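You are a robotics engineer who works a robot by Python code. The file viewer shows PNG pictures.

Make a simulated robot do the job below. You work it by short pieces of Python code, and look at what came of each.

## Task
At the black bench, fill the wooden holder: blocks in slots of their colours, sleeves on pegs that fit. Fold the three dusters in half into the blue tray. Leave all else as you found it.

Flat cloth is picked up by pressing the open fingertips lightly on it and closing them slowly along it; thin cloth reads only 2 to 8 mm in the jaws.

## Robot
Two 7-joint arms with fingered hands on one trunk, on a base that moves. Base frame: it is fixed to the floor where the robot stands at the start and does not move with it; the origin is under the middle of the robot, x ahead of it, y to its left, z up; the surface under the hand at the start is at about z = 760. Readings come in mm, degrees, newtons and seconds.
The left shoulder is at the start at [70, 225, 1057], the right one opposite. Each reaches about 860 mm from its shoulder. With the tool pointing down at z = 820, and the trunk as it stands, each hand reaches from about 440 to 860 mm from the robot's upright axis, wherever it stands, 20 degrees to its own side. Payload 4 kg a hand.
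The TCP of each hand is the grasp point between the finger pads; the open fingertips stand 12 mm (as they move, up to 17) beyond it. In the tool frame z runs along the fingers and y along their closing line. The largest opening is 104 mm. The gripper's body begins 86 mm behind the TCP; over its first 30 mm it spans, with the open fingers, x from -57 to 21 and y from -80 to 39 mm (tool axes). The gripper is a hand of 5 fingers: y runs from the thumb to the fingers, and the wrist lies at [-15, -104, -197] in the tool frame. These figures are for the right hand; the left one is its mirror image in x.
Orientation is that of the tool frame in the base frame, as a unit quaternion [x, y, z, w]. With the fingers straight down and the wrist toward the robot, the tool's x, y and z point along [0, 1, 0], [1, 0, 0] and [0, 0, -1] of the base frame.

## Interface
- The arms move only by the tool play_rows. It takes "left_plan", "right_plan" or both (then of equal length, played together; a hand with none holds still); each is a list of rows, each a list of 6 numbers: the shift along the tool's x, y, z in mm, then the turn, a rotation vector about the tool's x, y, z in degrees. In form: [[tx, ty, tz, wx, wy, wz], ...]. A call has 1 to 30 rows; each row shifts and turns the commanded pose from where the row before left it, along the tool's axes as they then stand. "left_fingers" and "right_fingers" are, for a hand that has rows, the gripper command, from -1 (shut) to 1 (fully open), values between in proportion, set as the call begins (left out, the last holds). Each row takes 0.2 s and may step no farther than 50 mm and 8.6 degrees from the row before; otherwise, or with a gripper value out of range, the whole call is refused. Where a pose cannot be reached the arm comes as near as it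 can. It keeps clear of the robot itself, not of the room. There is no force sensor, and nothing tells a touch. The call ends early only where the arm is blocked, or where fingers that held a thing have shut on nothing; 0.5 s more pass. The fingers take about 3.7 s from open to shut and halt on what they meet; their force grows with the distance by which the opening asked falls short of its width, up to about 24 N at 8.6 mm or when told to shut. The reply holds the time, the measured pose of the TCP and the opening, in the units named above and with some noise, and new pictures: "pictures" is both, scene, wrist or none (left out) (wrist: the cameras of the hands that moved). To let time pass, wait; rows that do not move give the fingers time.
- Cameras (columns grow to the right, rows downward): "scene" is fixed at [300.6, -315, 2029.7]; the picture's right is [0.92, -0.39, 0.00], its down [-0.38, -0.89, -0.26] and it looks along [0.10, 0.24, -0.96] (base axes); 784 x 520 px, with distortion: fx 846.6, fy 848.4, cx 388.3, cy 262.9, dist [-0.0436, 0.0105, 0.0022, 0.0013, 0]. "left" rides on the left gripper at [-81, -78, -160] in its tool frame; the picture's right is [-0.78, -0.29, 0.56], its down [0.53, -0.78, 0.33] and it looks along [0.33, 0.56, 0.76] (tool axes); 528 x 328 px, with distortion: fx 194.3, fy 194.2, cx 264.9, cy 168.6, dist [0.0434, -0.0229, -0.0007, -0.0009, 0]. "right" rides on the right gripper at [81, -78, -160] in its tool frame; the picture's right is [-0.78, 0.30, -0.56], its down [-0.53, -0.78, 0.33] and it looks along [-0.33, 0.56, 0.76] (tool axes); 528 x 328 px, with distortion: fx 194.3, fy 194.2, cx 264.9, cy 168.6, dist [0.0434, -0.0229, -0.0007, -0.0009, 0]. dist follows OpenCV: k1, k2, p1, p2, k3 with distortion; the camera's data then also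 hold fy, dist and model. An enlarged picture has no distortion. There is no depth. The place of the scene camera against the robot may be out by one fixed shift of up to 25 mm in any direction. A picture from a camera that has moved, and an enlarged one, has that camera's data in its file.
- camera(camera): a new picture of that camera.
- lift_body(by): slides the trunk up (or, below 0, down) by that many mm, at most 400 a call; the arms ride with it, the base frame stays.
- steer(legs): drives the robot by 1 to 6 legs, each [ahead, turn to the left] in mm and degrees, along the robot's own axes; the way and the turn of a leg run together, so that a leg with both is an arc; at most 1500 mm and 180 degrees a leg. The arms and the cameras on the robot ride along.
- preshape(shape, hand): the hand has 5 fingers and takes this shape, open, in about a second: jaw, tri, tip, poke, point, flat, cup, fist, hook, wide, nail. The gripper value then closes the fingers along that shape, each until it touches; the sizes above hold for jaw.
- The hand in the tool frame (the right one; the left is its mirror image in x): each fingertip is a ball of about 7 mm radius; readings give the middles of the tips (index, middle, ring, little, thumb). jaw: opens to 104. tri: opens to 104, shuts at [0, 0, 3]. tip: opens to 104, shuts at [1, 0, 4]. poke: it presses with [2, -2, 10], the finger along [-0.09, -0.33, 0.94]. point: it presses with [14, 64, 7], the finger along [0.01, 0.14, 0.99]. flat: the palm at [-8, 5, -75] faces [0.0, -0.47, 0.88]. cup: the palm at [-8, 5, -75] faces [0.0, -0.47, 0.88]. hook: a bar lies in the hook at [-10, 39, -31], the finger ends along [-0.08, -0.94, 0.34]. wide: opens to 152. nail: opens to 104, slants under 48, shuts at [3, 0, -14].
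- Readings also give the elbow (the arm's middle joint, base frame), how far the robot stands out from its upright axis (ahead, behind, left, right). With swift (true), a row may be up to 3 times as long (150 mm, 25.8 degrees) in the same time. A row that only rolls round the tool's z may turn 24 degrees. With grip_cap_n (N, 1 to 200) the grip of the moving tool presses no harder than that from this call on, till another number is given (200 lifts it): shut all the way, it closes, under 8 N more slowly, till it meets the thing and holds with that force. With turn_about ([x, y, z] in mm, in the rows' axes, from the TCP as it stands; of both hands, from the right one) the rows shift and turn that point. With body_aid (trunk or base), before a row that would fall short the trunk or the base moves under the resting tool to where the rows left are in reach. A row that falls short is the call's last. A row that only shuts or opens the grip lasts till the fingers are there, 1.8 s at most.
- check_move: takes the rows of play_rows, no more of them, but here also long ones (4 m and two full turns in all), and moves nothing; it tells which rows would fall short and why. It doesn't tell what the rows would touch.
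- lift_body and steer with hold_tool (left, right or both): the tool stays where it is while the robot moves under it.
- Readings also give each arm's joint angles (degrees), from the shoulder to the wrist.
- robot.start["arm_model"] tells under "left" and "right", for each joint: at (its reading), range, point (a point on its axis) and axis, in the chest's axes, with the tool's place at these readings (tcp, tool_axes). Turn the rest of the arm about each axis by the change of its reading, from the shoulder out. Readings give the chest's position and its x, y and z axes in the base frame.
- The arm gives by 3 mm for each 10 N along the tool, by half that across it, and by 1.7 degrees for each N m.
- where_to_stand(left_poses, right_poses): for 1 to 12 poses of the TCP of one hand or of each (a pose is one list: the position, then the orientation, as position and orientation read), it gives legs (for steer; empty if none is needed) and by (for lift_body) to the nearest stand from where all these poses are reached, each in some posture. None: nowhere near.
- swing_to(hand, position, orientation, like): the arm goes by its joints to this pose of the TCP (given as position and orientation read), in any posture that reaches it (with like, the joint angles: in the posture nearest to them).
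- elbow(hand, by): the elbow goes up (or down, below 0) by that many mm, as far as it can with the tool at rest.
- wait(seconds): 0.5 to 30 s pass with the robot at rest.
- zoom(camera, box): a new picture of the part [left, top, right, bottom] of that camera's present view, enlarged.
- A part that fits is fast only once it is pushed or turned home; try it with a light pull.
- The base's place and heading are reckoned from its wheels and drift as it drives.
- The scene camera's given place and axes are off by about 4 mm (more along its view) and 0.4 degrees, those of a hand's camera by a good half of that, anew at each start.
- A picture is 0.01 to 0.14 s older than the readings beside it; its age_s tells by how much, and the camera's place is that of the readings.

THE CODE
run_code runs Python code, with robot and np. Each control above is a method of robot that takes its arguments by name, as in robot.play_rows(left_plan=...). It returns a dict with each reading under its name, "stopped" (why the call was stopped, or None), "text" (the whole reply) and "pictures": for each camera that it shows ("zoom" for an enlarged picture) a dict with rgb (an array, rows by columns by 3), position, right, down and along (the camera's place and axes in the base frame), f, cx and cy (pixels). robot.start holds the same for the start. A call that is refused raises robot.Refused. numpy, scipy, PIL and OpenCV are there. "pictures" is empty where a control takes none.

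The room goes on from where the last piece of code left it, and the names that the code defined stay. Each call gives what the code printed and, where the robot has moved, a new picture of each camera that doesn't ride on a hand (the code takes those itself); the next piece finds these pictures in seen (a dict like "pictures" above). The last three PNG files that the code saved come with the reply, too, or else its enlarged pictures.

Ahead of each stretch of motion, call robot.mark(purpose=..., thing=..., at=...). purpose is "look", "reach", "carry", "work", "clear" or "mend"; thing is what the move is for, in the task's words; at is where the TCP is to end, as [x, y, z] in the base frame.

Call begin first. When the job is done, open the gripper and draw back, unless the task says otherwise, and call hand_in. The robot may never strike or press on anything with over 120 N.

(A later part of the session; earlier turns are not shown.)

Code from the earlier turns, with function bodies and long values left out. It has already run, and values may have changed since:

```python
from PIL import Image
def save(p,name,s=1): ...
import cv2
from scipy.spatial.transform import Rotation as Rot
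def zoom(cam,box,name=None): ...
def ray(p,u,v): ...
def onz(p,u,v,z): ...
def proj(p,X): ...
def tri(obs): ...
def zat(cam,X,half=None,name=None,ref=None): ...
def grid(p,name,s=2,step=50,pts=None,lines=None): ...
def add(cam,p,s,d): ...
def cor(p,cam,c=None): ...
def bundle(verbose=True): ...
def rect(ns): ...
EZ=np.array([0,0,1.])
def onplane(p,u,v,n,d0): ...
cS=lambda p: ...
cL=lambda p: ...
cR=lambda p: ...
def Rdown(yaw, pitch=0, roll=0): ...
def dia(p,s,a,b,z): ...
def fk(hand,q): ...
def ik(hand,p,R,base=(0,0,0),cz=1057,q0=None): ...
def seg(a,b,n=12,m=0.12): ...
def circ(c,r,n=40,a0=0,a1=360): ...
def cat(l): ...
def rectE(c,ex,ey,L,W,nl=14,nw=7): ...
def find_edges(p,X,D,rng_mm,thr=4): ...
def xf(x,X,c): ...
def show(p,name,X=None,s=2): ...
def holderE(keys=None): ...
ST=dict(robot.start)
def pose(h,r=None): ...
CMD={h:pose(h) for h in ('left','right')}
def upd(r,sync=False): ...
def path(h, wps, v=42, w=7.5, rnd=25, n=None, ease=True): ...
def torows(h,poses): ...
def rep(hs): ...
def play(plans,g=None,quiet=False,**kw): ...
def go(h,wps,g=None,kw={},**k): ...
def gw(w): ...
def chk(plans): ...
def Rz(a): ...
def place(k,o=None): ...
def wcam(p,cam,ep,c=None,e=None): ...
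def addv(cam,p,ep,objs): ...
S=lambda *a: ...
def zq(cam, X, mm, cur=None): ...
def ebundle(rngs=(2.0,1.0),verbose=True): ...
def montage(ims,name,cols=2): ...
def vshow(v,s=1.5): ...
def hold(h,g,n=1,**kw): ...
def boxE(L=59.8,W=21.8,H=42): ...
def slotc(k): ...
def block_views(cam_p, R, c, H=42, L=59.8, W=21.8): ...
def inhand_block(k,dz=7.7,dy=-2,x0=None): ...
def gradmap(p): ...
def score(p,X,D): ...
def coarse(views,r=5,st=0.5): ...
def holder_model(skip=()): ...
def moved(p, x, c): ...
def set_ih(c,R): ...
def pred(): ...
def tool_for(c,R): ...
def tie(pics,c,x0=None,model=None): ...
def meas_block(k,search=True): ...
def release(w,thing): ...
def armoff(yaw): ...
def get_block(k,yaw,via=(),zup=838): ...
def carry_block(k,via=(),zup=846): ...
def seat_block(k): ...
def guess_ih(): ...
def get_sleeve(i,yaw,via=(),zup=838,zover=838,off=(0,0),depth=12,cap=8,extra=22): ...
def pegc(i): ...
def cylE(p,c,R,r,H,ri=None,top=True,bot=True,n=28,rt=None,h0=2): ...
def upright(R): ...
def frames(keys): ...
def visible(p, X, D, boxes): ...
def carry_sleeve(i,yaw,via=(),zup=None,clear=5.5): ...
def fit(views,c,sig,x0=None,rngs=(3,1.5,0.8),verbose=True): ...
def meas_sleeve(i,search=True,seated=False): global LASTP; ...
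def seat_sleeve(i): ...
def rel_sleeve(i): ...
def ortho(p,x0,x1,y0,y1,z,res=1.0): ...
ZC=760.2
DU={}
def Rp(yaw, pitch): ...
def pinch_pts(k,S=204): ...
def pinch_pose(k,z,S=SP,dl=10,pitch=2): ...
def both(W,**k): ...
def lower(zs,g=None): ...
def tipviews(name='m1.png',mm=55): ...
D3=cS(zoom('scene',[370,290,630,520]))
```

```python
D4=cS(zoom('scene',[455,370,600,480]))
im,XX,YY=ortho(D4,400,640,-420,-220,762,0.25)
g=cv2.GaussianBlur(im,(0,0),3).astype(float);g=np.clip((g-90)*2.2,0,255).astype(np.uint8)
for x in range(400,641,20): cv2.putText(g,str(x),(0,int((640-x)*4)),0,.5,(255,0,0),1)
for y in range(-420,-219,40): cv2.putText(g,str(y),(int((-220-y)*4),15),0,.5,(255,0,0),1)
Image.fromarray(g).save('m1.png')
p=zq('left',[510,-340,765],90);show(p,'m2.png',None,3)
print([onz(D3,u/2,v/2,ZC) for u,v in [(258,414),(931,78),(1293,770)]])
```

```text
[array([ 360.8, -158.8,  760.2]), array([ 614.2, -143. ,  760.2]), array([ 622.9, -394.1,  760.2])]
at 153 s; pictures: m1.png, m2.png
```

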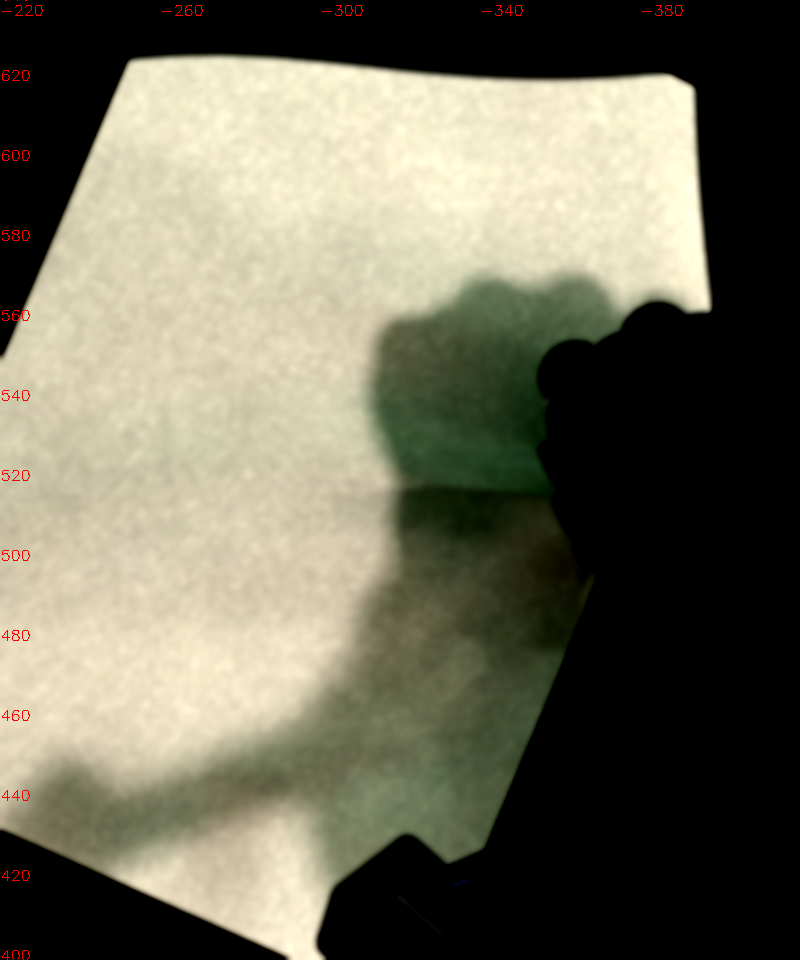

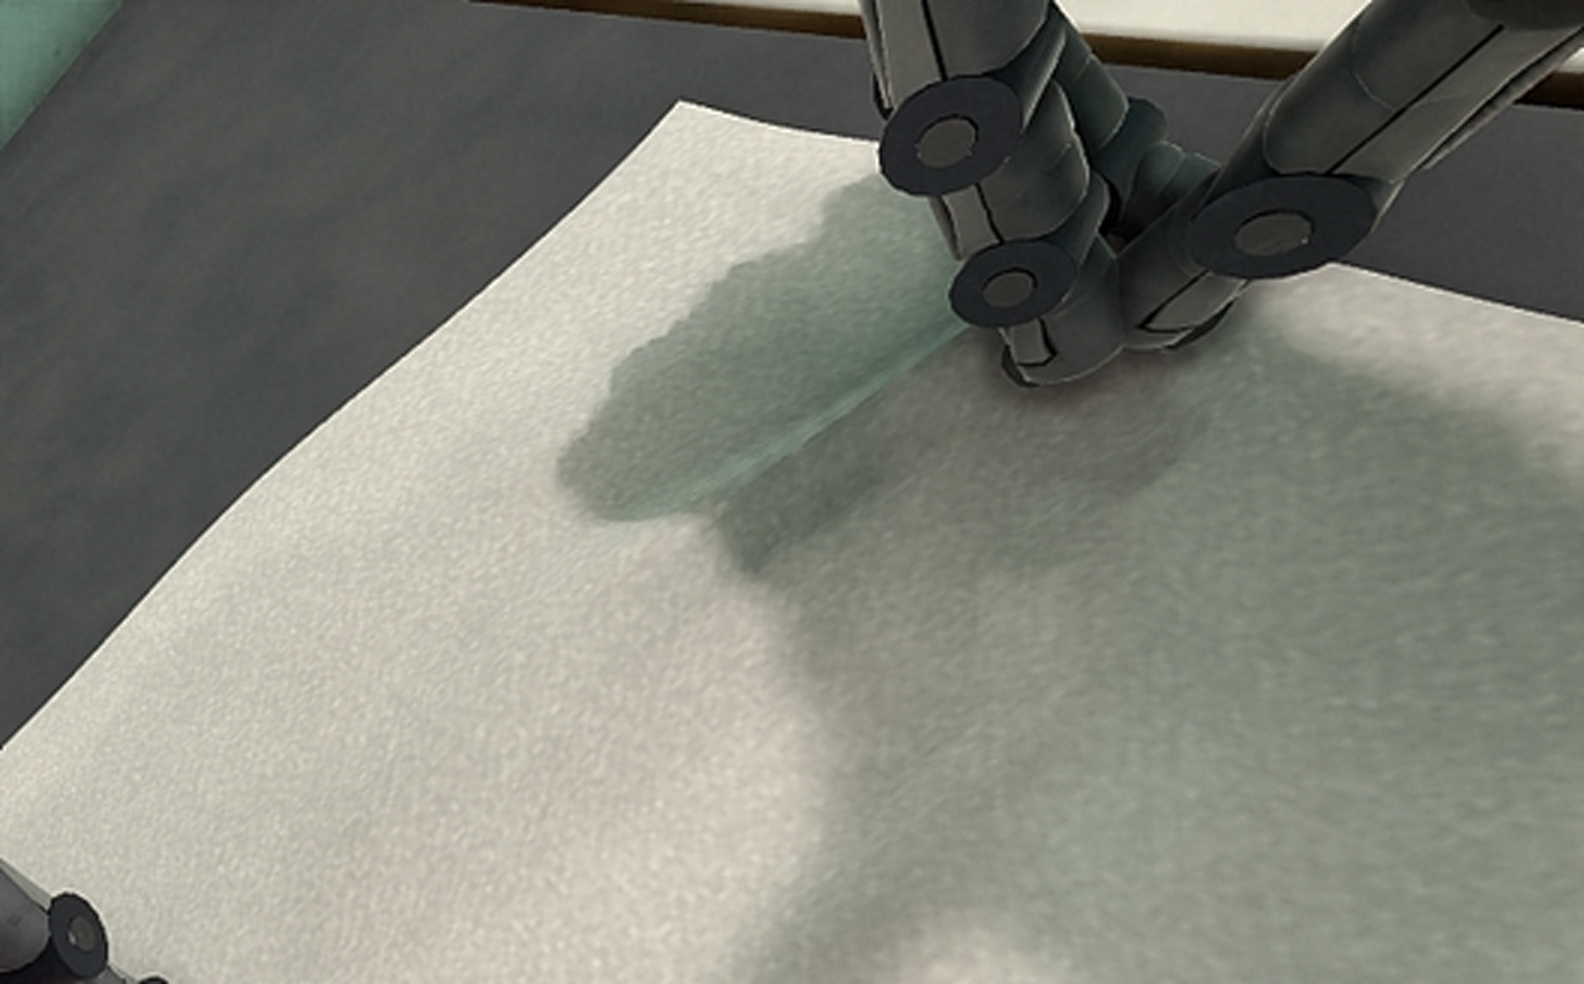

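```python
robot.mark(purpose='mend',thing='white duster',at=[496,-278,773])
DU['white']=np.array([[360.8,-158.8,ZC],[614.2,-143,ZC],[622.9,-394.1,ZC],[381,-410,ZC]])
PP=pinch_pose('white',790,S=186,dl=13,pitch=0)
pl=both({h:[(CMD[h][0]+EZ*9,None,10),PP[h]] for h in PP},v=15,w=3,rnd=3)
play(pl,gw(40))
upd(robot.preshape(shape='jaw',hand='left'));upd(robot.preshape(shape='jaw',hand='right'))
print(ST['left_fingertips'],ST['right_fingertips'])
D3=cS(zoom('scene',[370,290,630,520]));show(D3,'m2.png',DU['white'],2)
cl=cL(robot.camera(camera='left')['pictures']['left']);cr=cR(robot.camera(camera='right')['pictures']['right'])
montage([show(cl,None,DU['white'],1.5),show(cr,None,DU['white'],1.5),ortho(cl,340,660,-450,-110,ZC,.65)[0],ortho(cr,340,660,-450,-110,ZC,.65)[0]],'m1.png')
```

```text
left at [ 493.5 -187.1  789.4] err [ 1.7  0.4 -0.6] rot err [-0.1  0.2  0.1] w 38.4 elbow [432.0, 145.0, 915.0] q [63.2, 11.8, -72.8, 101.5, 27.8, -102.6, 81.9] cz 1056.9
right at [ 502.9 -372.8  789.6] err [ 0.4  0.4 -0.4] rot err [ 0.  -0.   0.2] w 39.5 elbow [118.0, -516.0, 931.0] q [55.6, 46.4, -53.8, 96.9, 64.0, -64.9, 6.4] cz 1056.9
[[-6.6, 59.4, 3.0], [11.4, 59.0, 4.1], [28.0, 59.7, -0.4], [42.8, 57.0, -19.4], [0.1, -59.2, 3.1]] [[5.2, 57.1, 3.2], [-11.6, 59.6, 4.5], [-28.5, 52.3, 1.7], [-43.1, 48.9, -15.5], [0.2, -59.4, 2.1]]
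at 157 s; pictures: scene, m2.png, m1.png
```

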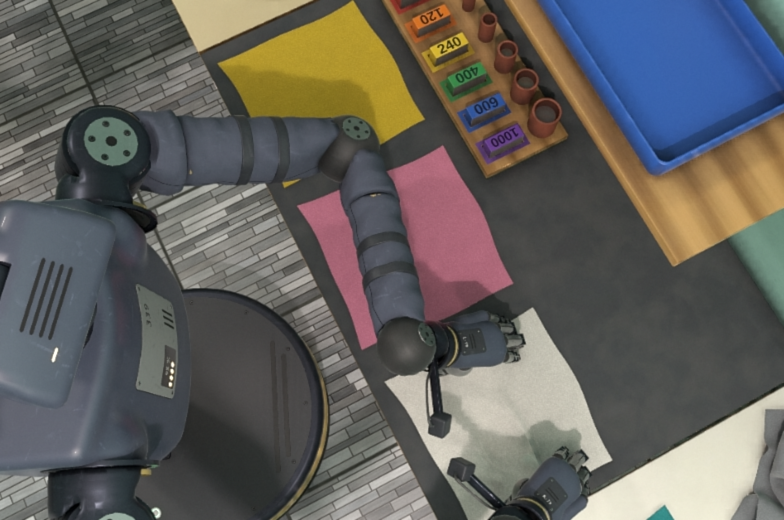

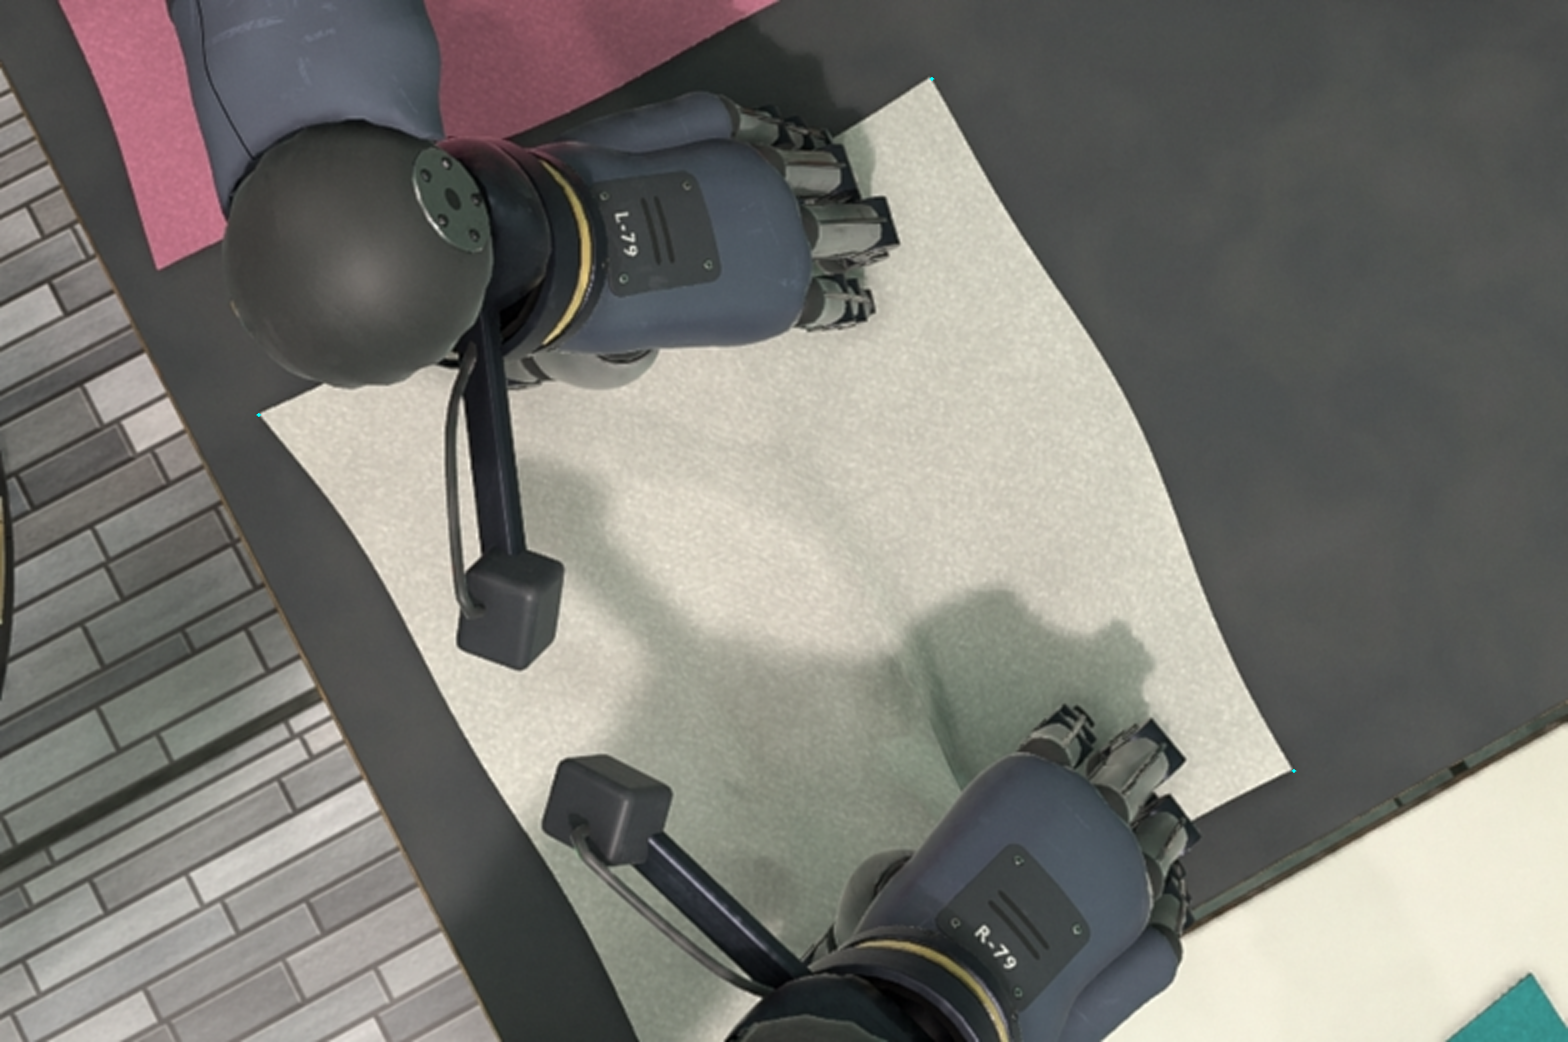

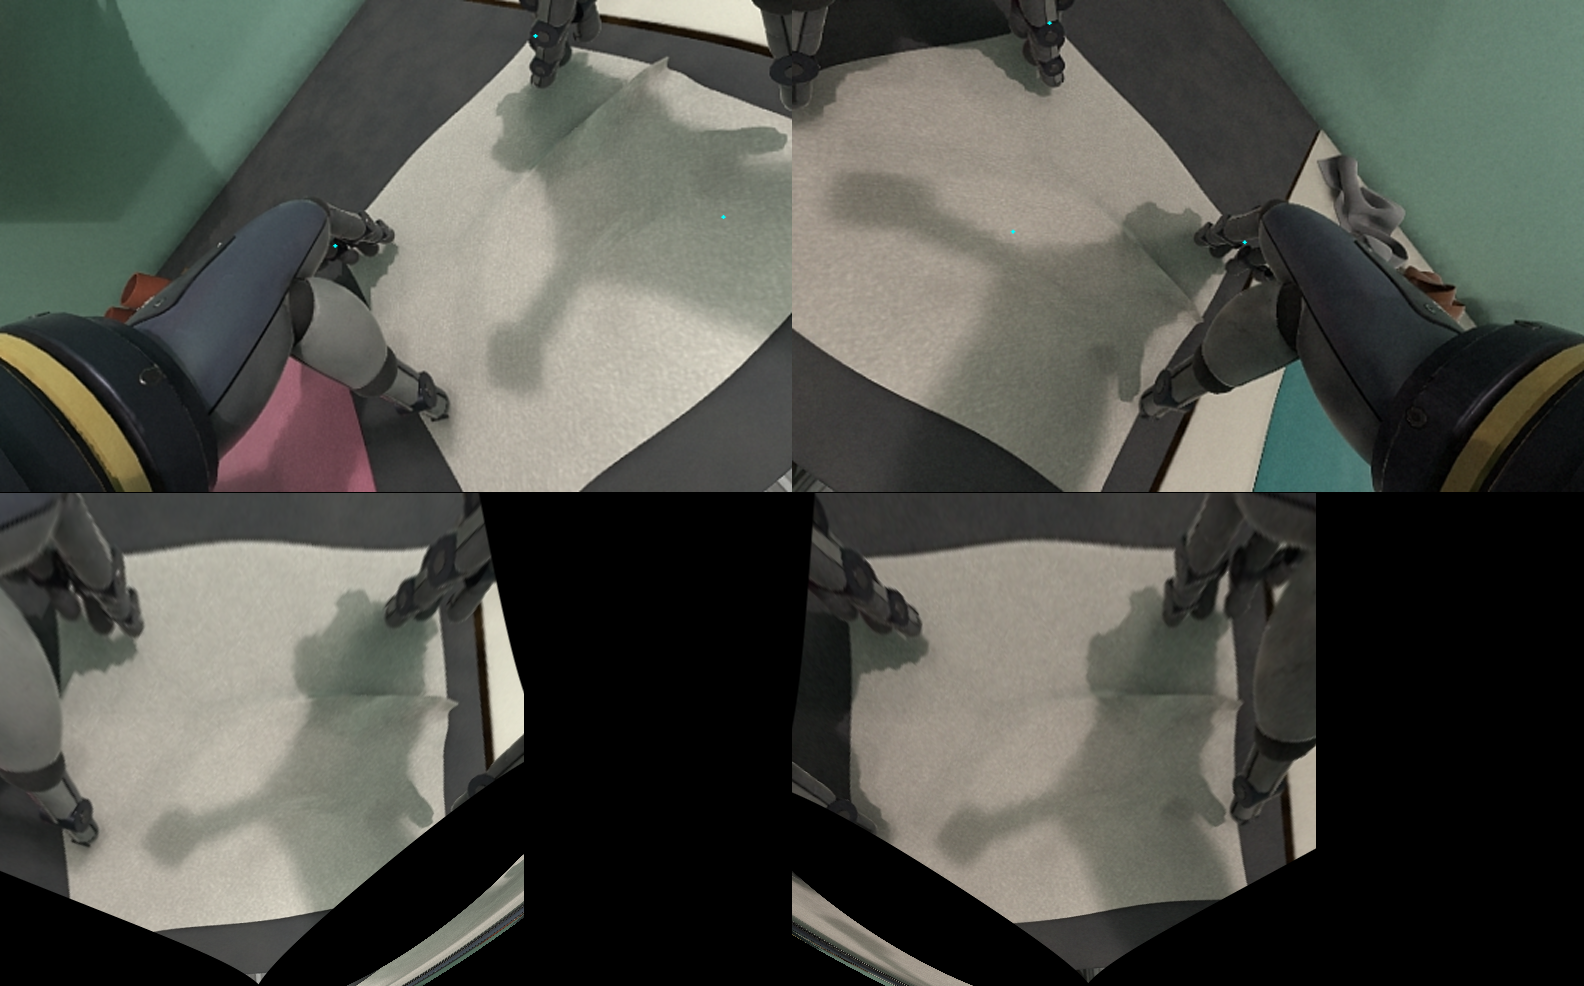

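```python
tg={'left':np.array([490.3,-187.5,0]),'right':np.array([507.8,-372.5,0])}
RR={h:Rot.from_rotvec(-CMD[h][1][:,0]*np.radians(.6)).as_matrix()@CMD[h][1] for h in tg}
play({h:[(tg[h]+EZ*z,RR[h]) for z in (783,777,773.5,771.8)] for h in tg})
print(ST['left_fingertips'],ST['right_fingertips'])
def hold2(g,n=1,**kw): return play({h:[CMD[h]]*n for h in('left','right')},g,**kw)
def views2(name='m1.png'):
    cl=cL(robot.camera(camera='left')['pictures']['left']);cr=cR(robot.camera(camera='right')['pictures']['right'])
    ims=[show(zoom('left',[215,0,528,200]),None,None,1.5),show(zoom('right',[0,0,313,200]),None,None,1.5),show(cl,None,None,1.5),show(cr,None,None,1.5)]
    montage(ims,name)
```

```text
left at [ 491.6 -187.6  771.4] err [ 1.3 -0.1 -0.4] rot err [-0.1  0.1  0.2] w 98.2 elbow [428.0, 147.0, 905.0] q [61.4, 11.9, -74.4, 101.2, 25.3, -101.0, 82.8] cz 1057.0
right at [ 509.  -372.7  771.6] err [ 1.2 -0.2 -0.2] rot err [-0.3 -0.   0.1] w 99.2 elbow [119.0, -512.0, 924.0] q [54.1, 45.3, -54.4, 95.1, 62.4, -62.4, 5.6] cz 1057.0
[[-6.6, 59.4, 3.0], [11.4, 59.0, 4.1], [28.0, 59.7, -0.4], [42.8, 57.0, -19.4], [0.1, -59.2, 3.1]] [[5.2, 57.1, 3.2], [-11.6, 59.6, 4.5], [-27.4, 58.5, -0.1], [-43.5, 56.8, -18.7], [0.2, -59.4, 2.1]]
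at 158 s; pictures: scene
```

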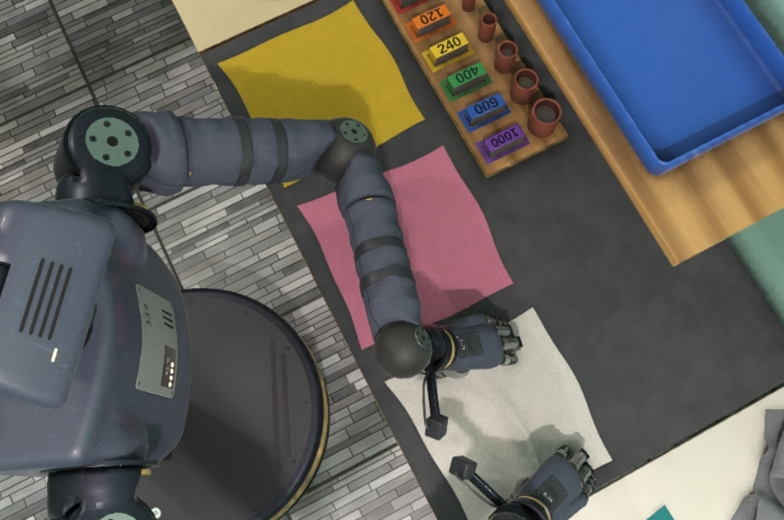

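```python
def tipw(h):
    p,R=pose(h);return np.array(ST[h+'_fingertips'])@R.T+p
def closeups(name='m1.png',mm=22):
    ims=[]
    for h,o in(('left','right'),('right','left')):
        T_=tipw(h);cur=robot.camera(camera=o)['pictures'][o]
        for X in (T_[0],T_[4]):
            try: ims.append(show(zq(o,X,mm,cur),None,None,1.5))
            except Exception as e: print(e)
    montage(ims,name)
closeups();print(tipw('left'),tipw('right'))
```

```text
[[ 549.1 -203.9  768.9]
 [ 551.7 -186.1  767.8]
 [ 555.1 -169.8  772.3]
 [ 554.7 -154.7  791.2]
 [ 433.3 -177.7  767.8]] [[ 562.3 -351.6  768.9]
 [ 569.5 -367.   767.7]
 [ 572.9 -382.4  772.4]
 [ 575.6 -398.3  791.1]
 [ 452.  -389.3  769. ]]
at 158 s; pictures: m1.png
```

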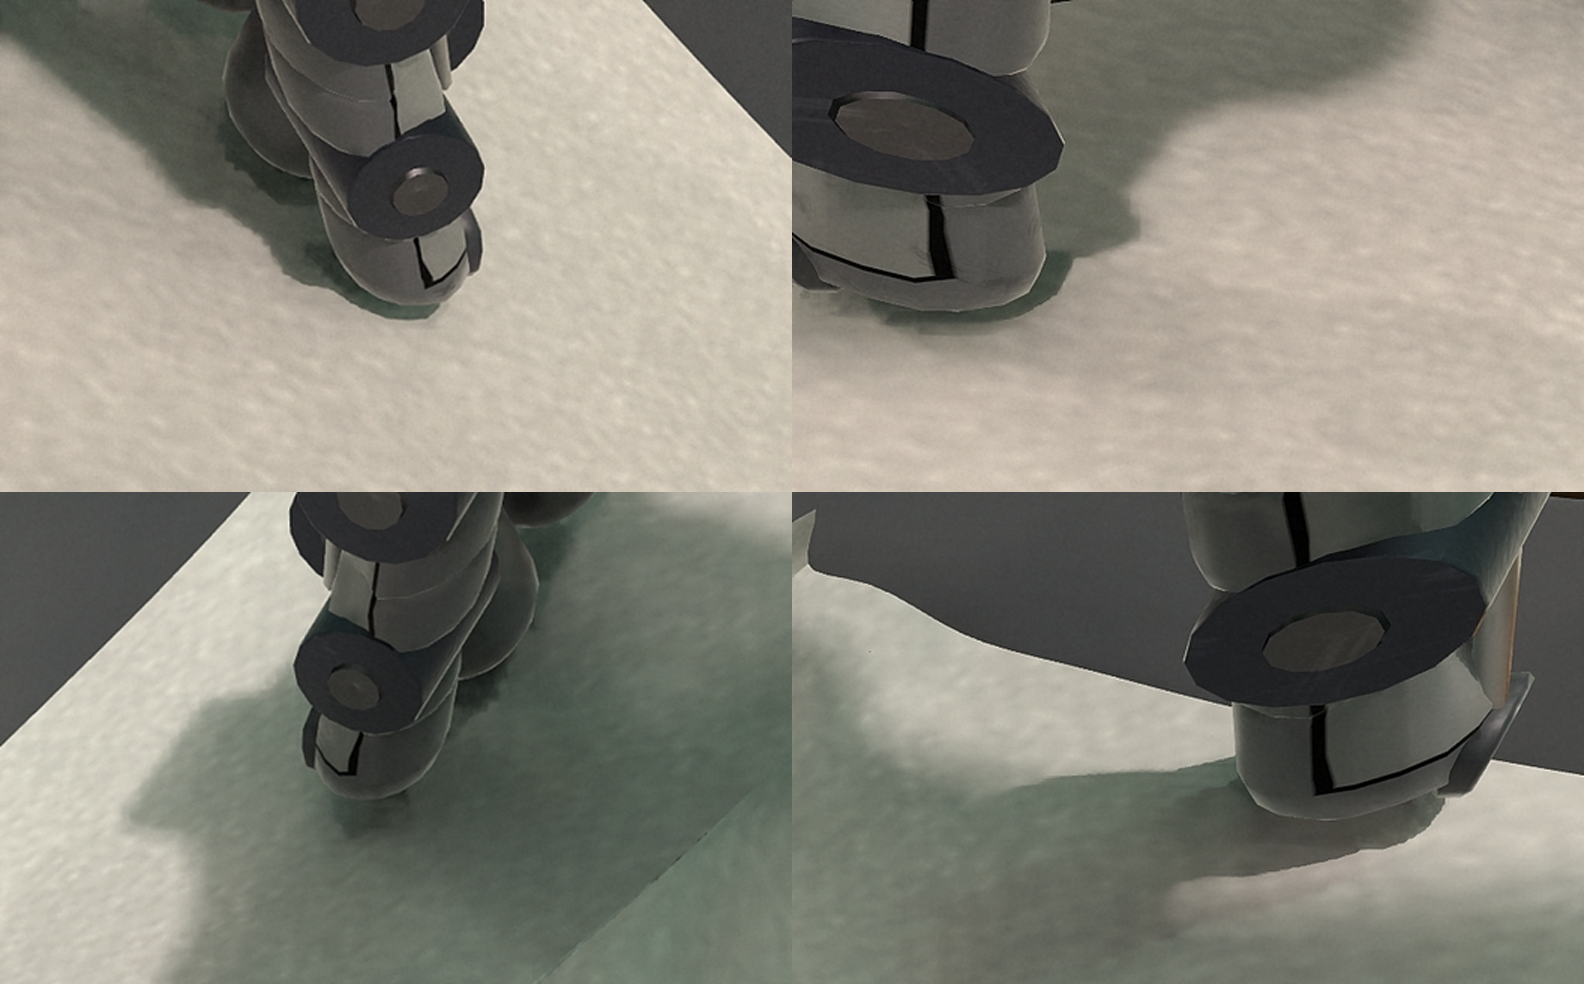

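```python
lower([769.6,769.6])
hold2(gw(76),1,grip_cap_n=15)
print(ST['left_fingertips'],ST['right_fingertips'])
views2()
```

```text
left at [ 491.5 -187.3  770.8] err [1.2 0.2 1.2] rot err [-0.1 -0.2  0.3] w 98.2 elbow [427.0, 147.0, 905.0] q [61.3, 11.9, -74.5, 101.2, 25.0, -101.0, 82.9] cz 1057.0
right at [ 508.6 -372.6  771. ] err [ 0.8 -0.1  1.4] rot err [-0.3 -0.2  0.1] w 99.2 elbow [118.0, -512.0, 923.0] q [53.9, 45.4, -54.3, 95.2, 62.1, -62.2, 5.8] cz 1057.0
left at [ 488.7 -187.9  772.3] err [-1.6 -0.4  2.7] rot err [-0.1  0.4  0.1] w 64.2 elbow [427.0, 147.0, 905.0] q [61.3, 11.8, -74.2, 101.2, 25.6, -101.1, 82.7] cz 1057.0
right at [ 506.1 -372.9  772.9] err [-1.7 -0.4  3.3] rot err [-0.3  0.4  0.1] w 58.5 elbow [119.0, -512.0, 924.0] q [54.2, 45.4, -54.4, 95.1, 62.6, -62.8, 5.6] cz 1057.0
[[-6.9, 35.7, 5.1], [11.6, 43.3, 4.3], [28.0, 39.4, -0.4], [42.4, 42.0, -12.4], [-0.4, -36.2, 4.0]] [[5.5, 32.7, 4.3], [-11.1, 41.2, 3.6], [-27.2, 39.4, 0.3], [-43.0, 40.8, -12.1], [0.0, -33.7, 4.3]]
at 160 s; pictures: scene, m1.png
```

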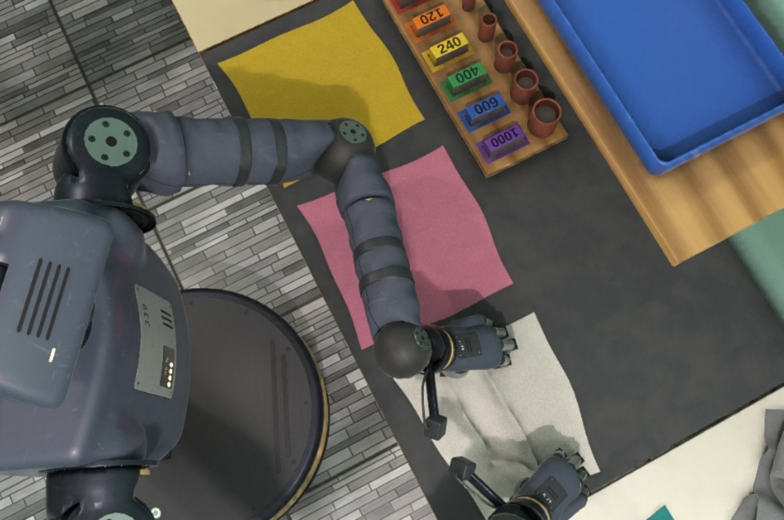

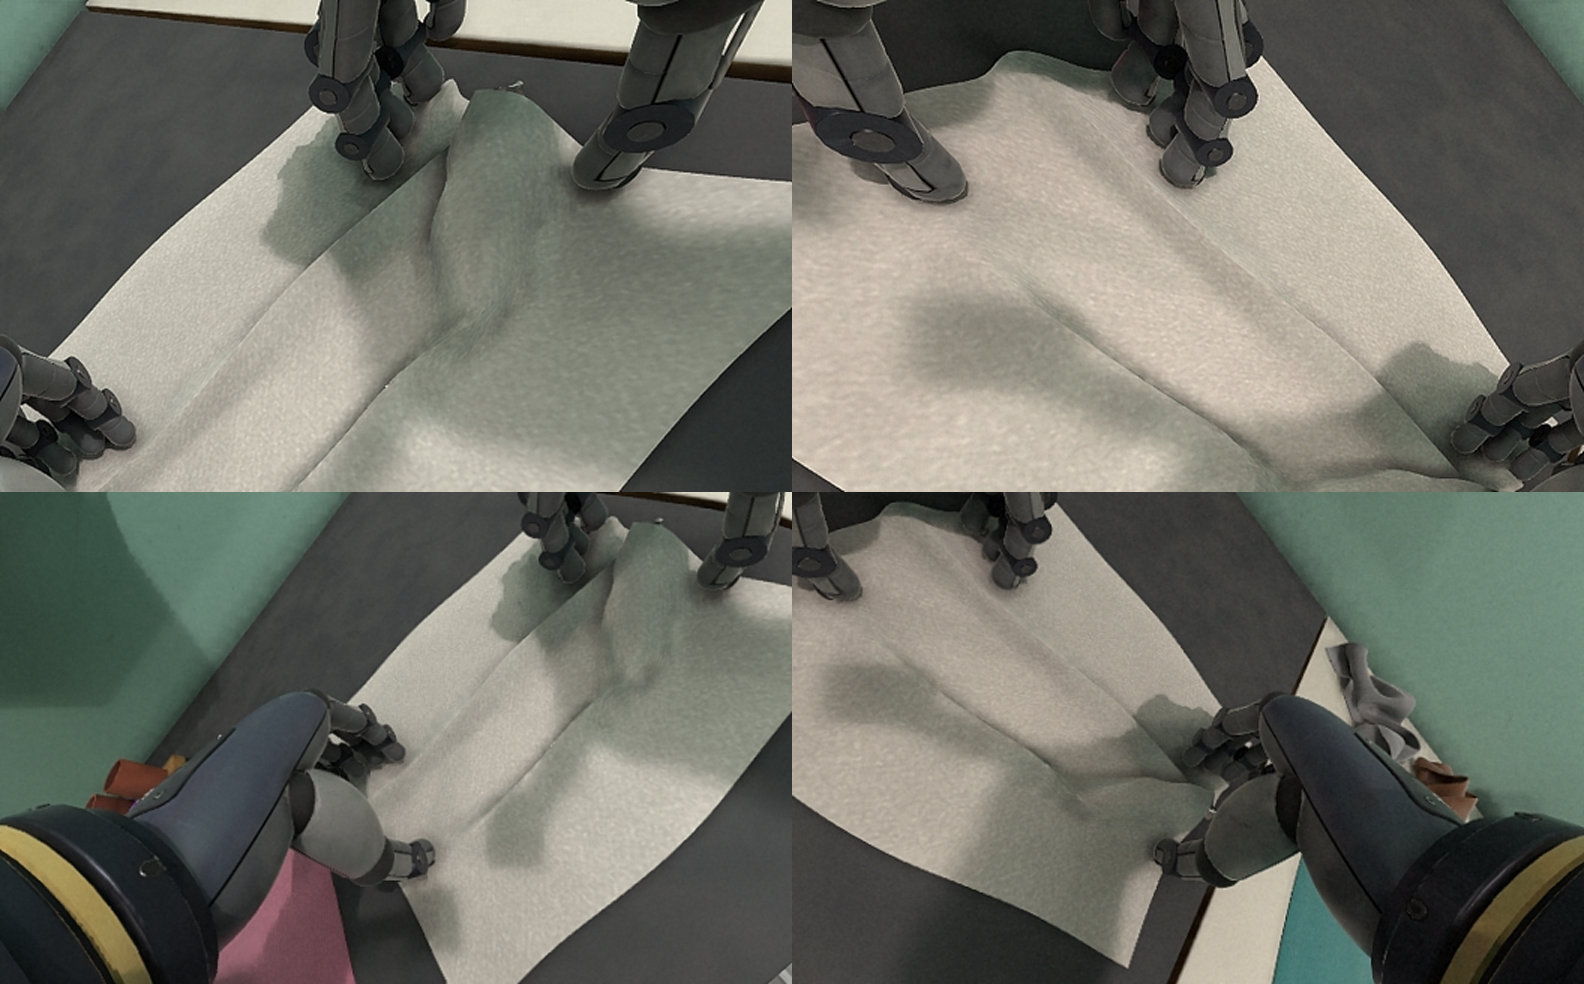

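```python
hold2(1,1)
print(ST['left_fingertips'],ST['right_fingertips'])
views2()
D3=cS(zoom('scene',[370,290,630,520]));show(D3,'m2.png',DU['white'],2);
```

```text
left at [ 490.4 -187.6  770.4] err [ 0.1 -0.1  0.8] rot err [-0.1 -0.2  0.2] w 100.3 elbow [427.0, 147.0, 905.0] q [61.3, 11.9, -74.6, 101.3, 25.0, -101.0, 83.0] cz 1056.9
right at [ 508.  -372.3  770.6] err [0.2 0.2 1. ] rot err [ 0.  -0.1  0.1] w 103.0 elbow [118.0, -512.0, 923.0] q [53.8, 45.4, -54.3, 95.1, 62.5, -62.1, 5.6] cz 1056.9
[[-5.3, 58.8, 2.8], [10.7, 60.9, 2.3], [27.9, 59.6, 0.1], [42.2, 57.3, -19.5], [-0.7, -59.6, 1.2]] [[6.1, 56.1, 4.1], [-10.6, 62.7, 2.6], [-27.1, 58.4, 0.0], [-42.7, 57.1, -19.1], [0.7, -60.9, 0.0]]
at 162 s; pictures: scene, m1.png, m2.png
```

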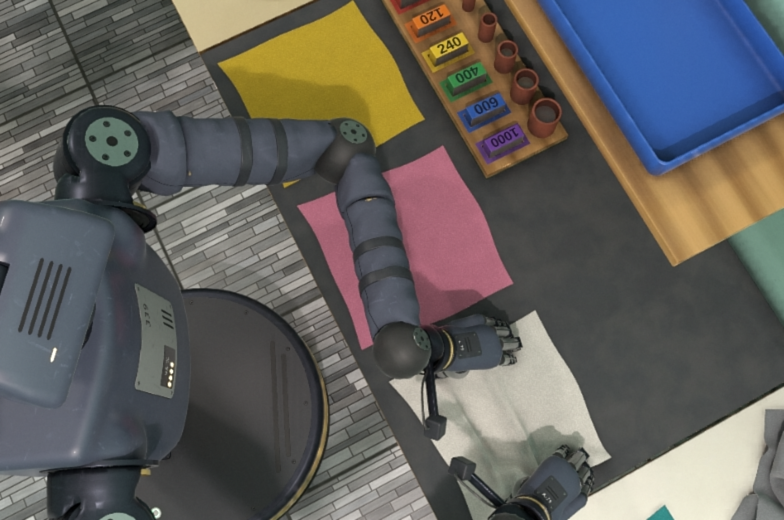

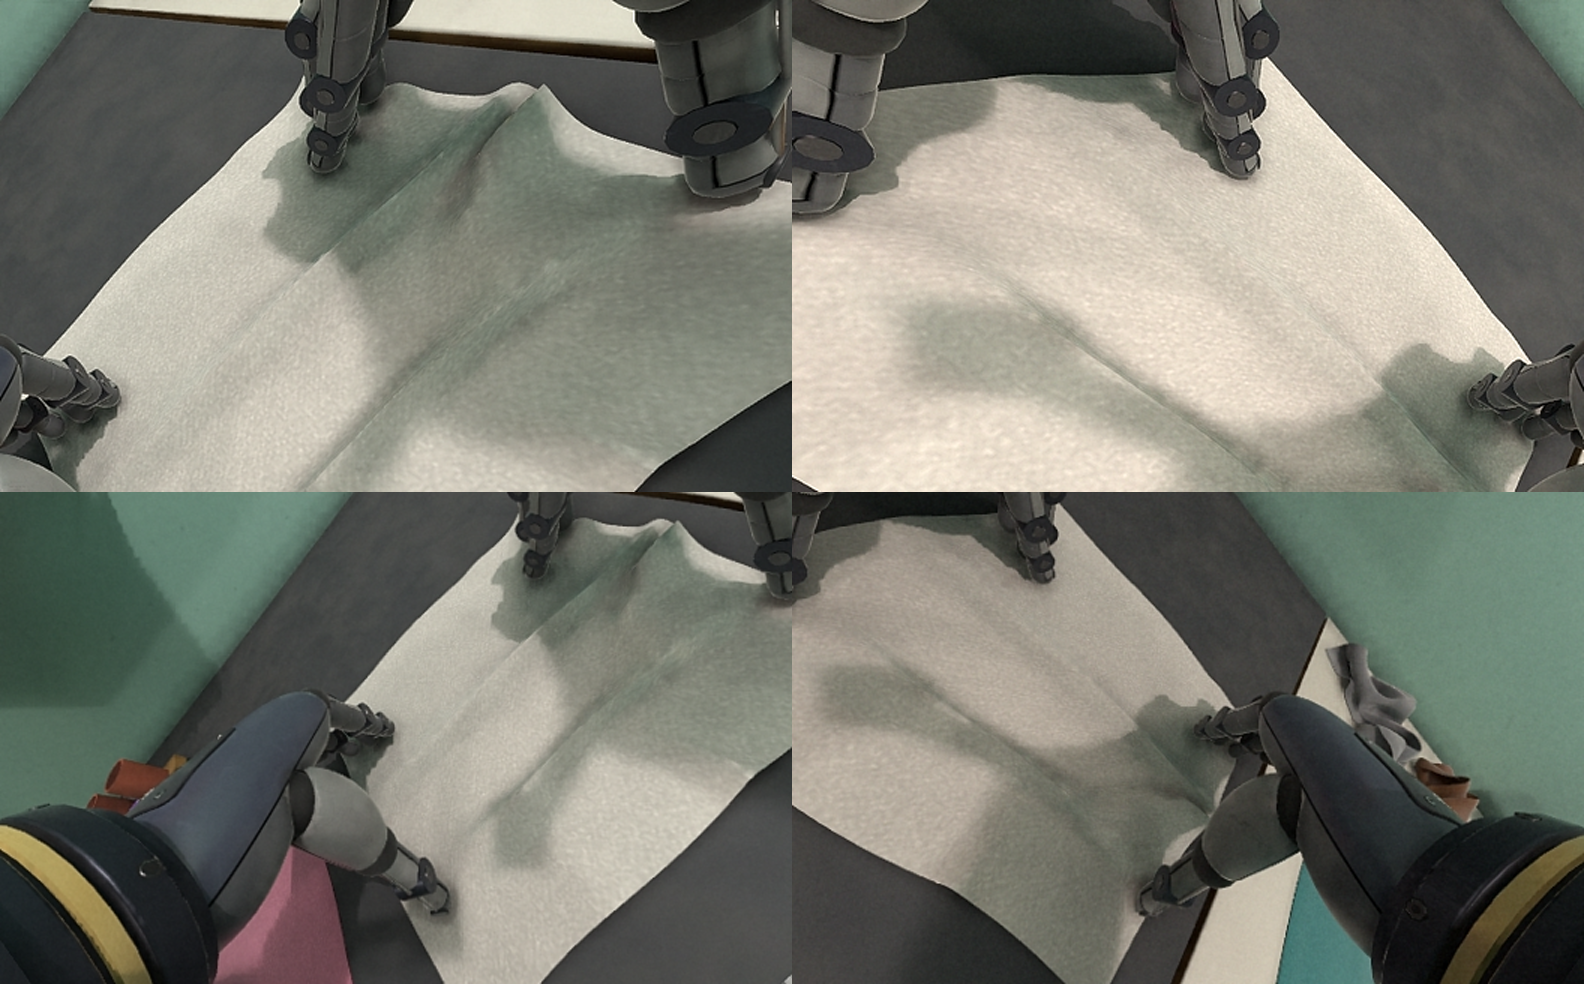

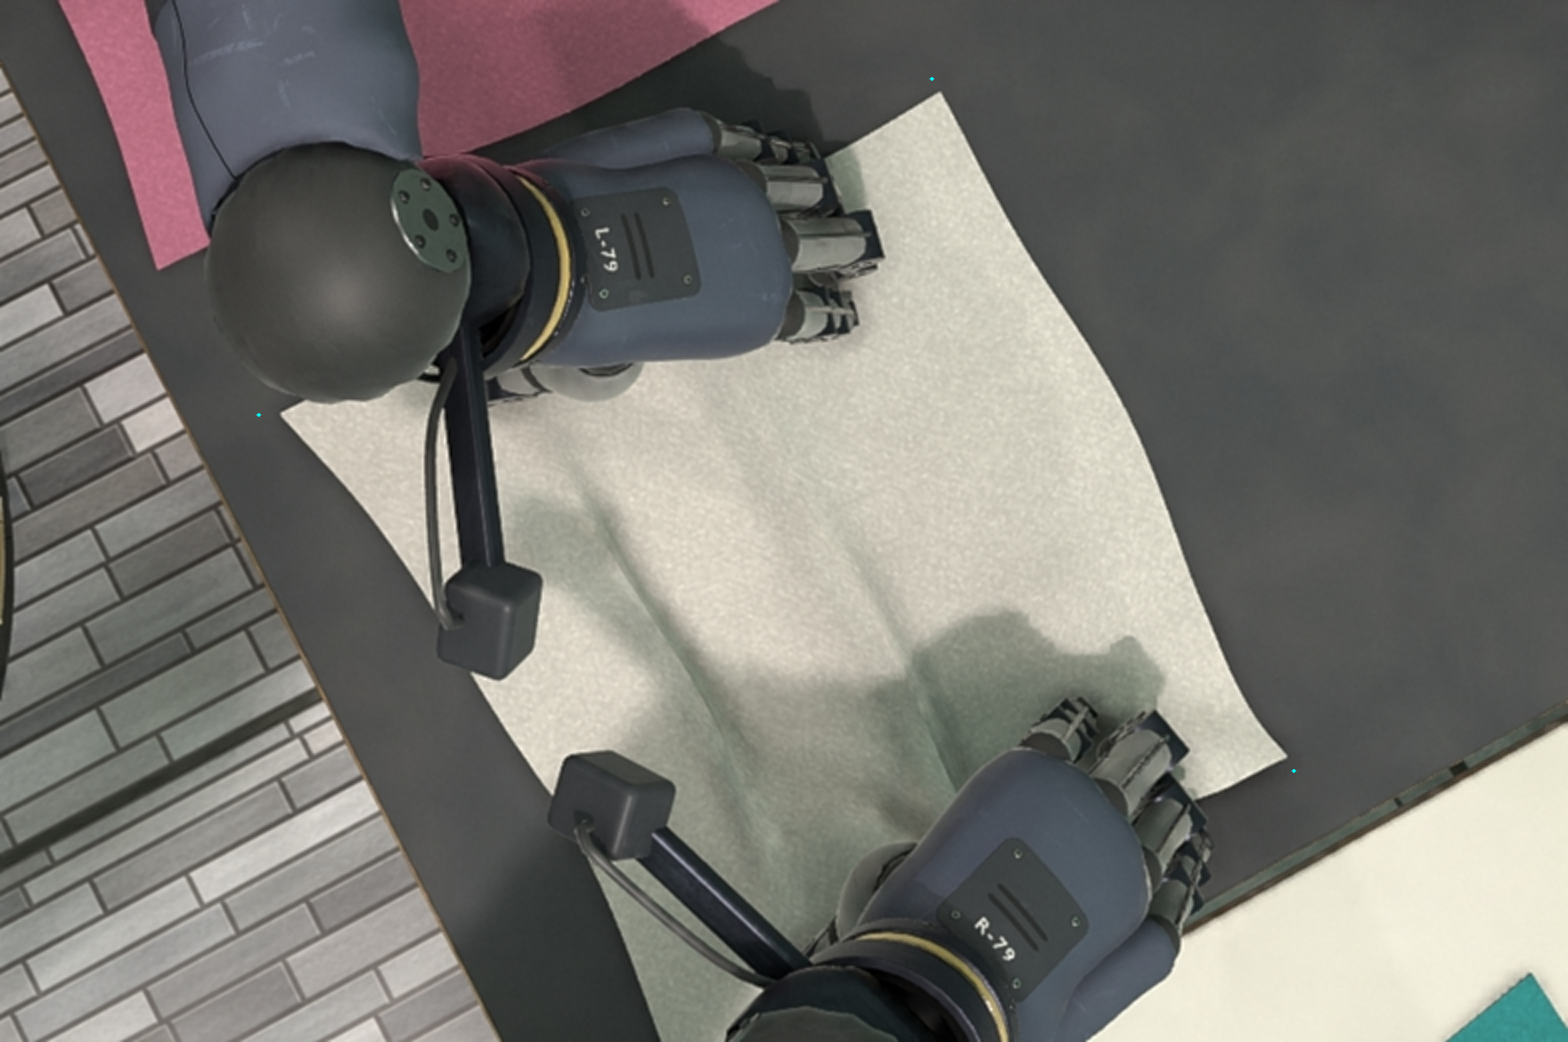

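```python
cl=cL(robot.camera(camera='left')['pictures']['left']);cr=cR(robot.camera(camera='right')['pictures']['right'])
print('near-right edge',[onz(cr,u/1.5,v/1.5,ZC) for u,v in [(1065-792,984-492),(945-792,884-492),(792-792+2,811-492)]],'left corners',onz(D3,281/2,412/2,ZC),onz(D3,941/2,92/2,ZC),'far right',onz(D3,1287/2,758/2,ZC),onz(D3,1215/2,640/2,ZC),onz(D3,1010/2,215/2,ZC),onz(D3,360/2,500/2,ZC),onz(D3,640/2,990/2,ZC))
def Rh(h,yaw,pitch,rho=8):
    R=Rdown(yaw);R=Rot.from_rotvec(R[:,1]*np.radians(rho*(1 if h=='right' else -1))).as_matrix()@R
    return Rot.from_rotvec(-Rdown(yaw)[:,0]*np.radians(pitch)).as_matrix()@R
print(Rh('right',0,0),Rh('left',0,30))
```

```text
near-right edge [array([ 402.6, -381.4,  760.2]), array([ 403.1, -313. ,  760.2]), array([ 391. , -257.5,  760.2])] left corners [ 368.1 -161.2  760.2] [ 615.2 -148.7  760.2] far right [ 622.8 -390.   760.2] [ 618.3 -347.5  760.2] [ 618.2 -195.7  760.2] [ 380.7 -197.8  760.2] [ 401.4 -374.1  760.2]
[[ 0.   1.   0. ]
 [ 1.   0.   0.1]
 [ 0.1  0.  -1. ]] [[ 0.1  0.9  0.5]
 [ 1.   0.  -0.1]
 [-0.1  0.5 -0.9]]
at 162 s; pictures: none, as the robot has not moved
```

```python
YW=5.0
tg={'left':np.array([491.,-184.5,0]),'right':np.array([508.3,-368.5,0])}
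W={h:[(CMD[h][0]+EZ*14,None,12),(tg[h]+EZ*792,Rh(h,YW,-.7))] for h in tg}
pl=both(W,v=15,w=5,rnd=3);print(len(pl['left']));chk(pl)
play({h:pl[h][:2] for h in pl},quiet=True)
play({h:pl[h][2:]+[(tg[h]+EZ*z,Rh(h,YW,-.7)) for z in (790,787,784,781,778,775,772.5,770.6)] for h in pl},{'left':gw(50),'right':gw(44)})
print(ST['left_fingertips'],ST['right_fingertips'],tipw('left')[:,2],tipw('right')[:,2])
views2()
```

```text
6
every row is in reach
left fingertips at the last pose, as now bent (base frame): [[551.0, -185.0, 788.0], [552.0, -168.0, 786.0], [549.0, -151.0, 786.0], [545.0, -134.0, 803.0], [432.0, -190.0, 791.0]]
right fingertips at the last pose, as now bent (base frame): [[567.0, -357.0, 789.0], [572.0, -373.0, 786.0], [570.0, -390.0, 787.0], [570.0, -408.0, 804.0], [448.0, -374.0, 791.0]]
left at [ 492.1 -184.8  773. ] err [ 1.1 -0.3  2.4] rot err [ 0.  -0.4  0.1] w 50.0 elbow [433.0, 150.0, 914.0] q [63.3, 12.8, -77.0, 102.1, 27.2, -103.0, 101.7] cz 1057.1
right at [ 509.1 -368.8  773.4] err [ 0.8 -0.3  2.8] rot err [ 0.  -0.4  0.1] w 44.5 elbow [117.0, -510.0, 918.0] q [52.4, 44.9, -51.9, 94.8, 61.6, -63.5, 18.3] cz 1057.1
[[-5.6, 32.6, 3.4], [11.4, 31.8, 3.4], [28.0, 32.9, -0.4], [41.5, 35.3, -12.1], [0.0, -33.3, 3.1]] [[6.3, 29.4, 4.4], [-11.6, 29.3, 3.4], [-26.7, 29.7, 0.0], [-41.2, 31.4, -11.8], [-0.4, -30.2, 3.0]] [770.3 767.9 769.3 779.  770.1] [769.8 768.3 769.5 779.2 770.5]
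at 166 s; pictures: scene, m1.png
```

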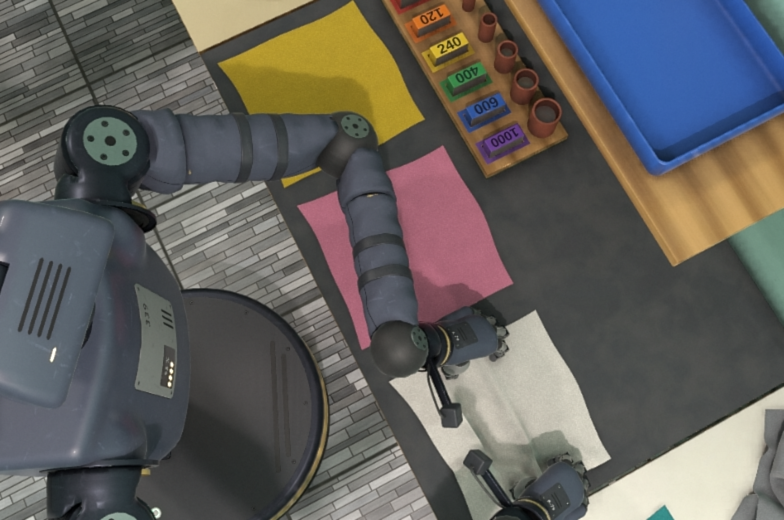

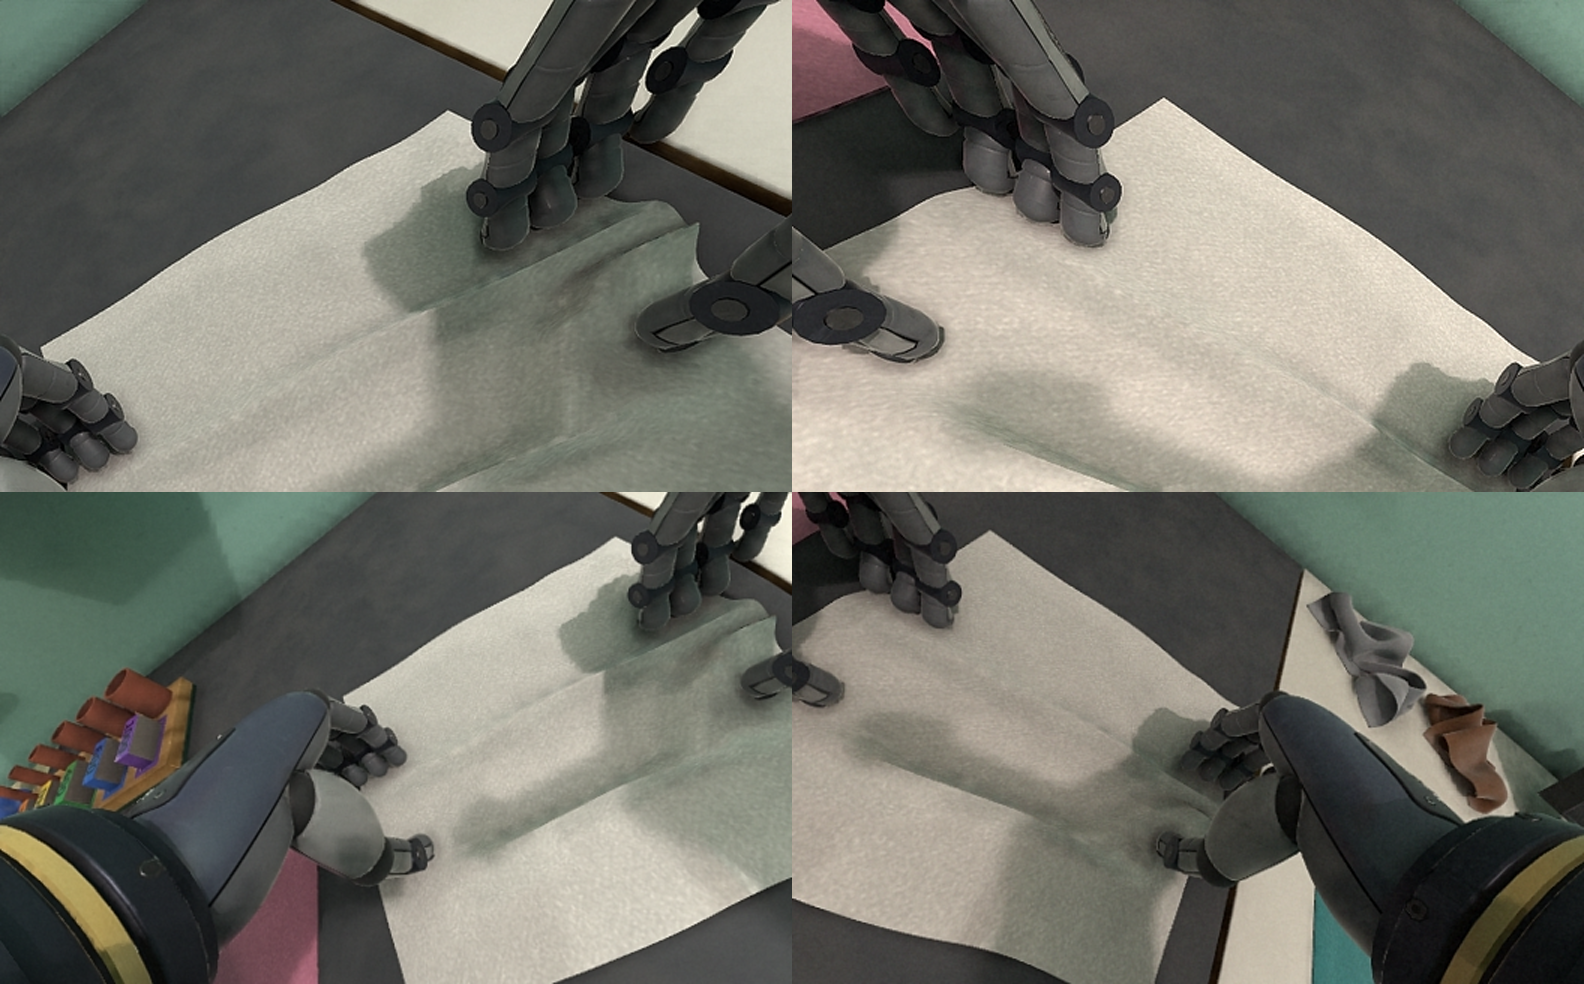

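```python
robot.mark(purpose='work',thing='white duster',at=[482,-278,773])
nY=Rdown(YW)[:,1]
pl={h:[(tg[h]+EZ*770.6-nY*d*(k+1)/6,Rh(h,YW,-.7-1.0*(k+1)/6)) for k in range(6)] for h,d in(('left',16),('right',13))}
play(pl,gw(18),grip_cap_n=15)
print(ST['left_fingertips'],ST['right_fingertips'],tipw('left')[:,2],tipw('right')[:,2])
views2()
```

```text
left at [ 478.7 -185.4  774.3] err [3.6 0.5 3.7] rot err [-0.1 -1.1  0.1] w 20.3 elbow [431.0, 148.0, 911.0] q [62.7, 12.2, -76.9, 103.9, 27.0, -104.9, 102.9] cz 1056.9
right at [ 496.6 -368.8  772.9] err [1.3 0.8 2.3] rot err [-0.3 -0.3 -0.1] w 13.9 elbow [110.0, -513.0, 919.0] q [51.9, 46.3, -51.8, 97.0, 61.7, -64.8, 19.6] cz 1056.9
[[-5.4, 16.0, 4.7], [12.0, 23.1, 4.9], [27.3, 16.2, 0.0], [42.9, 19.1, -11.7], [0.0, -17.0, 2.7]] [[5.2, 9.5, 2.8], [-10.3, 13.0, 2.4], [-26.7, 14.6, 0.2], [-43.0, 11.7, -11.8], [0.7, -7.5, 0.7]] [770.2 767.5 770.2 779.6 771.8] [770.6 768.8 768.8 778.5 772.5]
at 168 s; pictures: scene, m1.png
```

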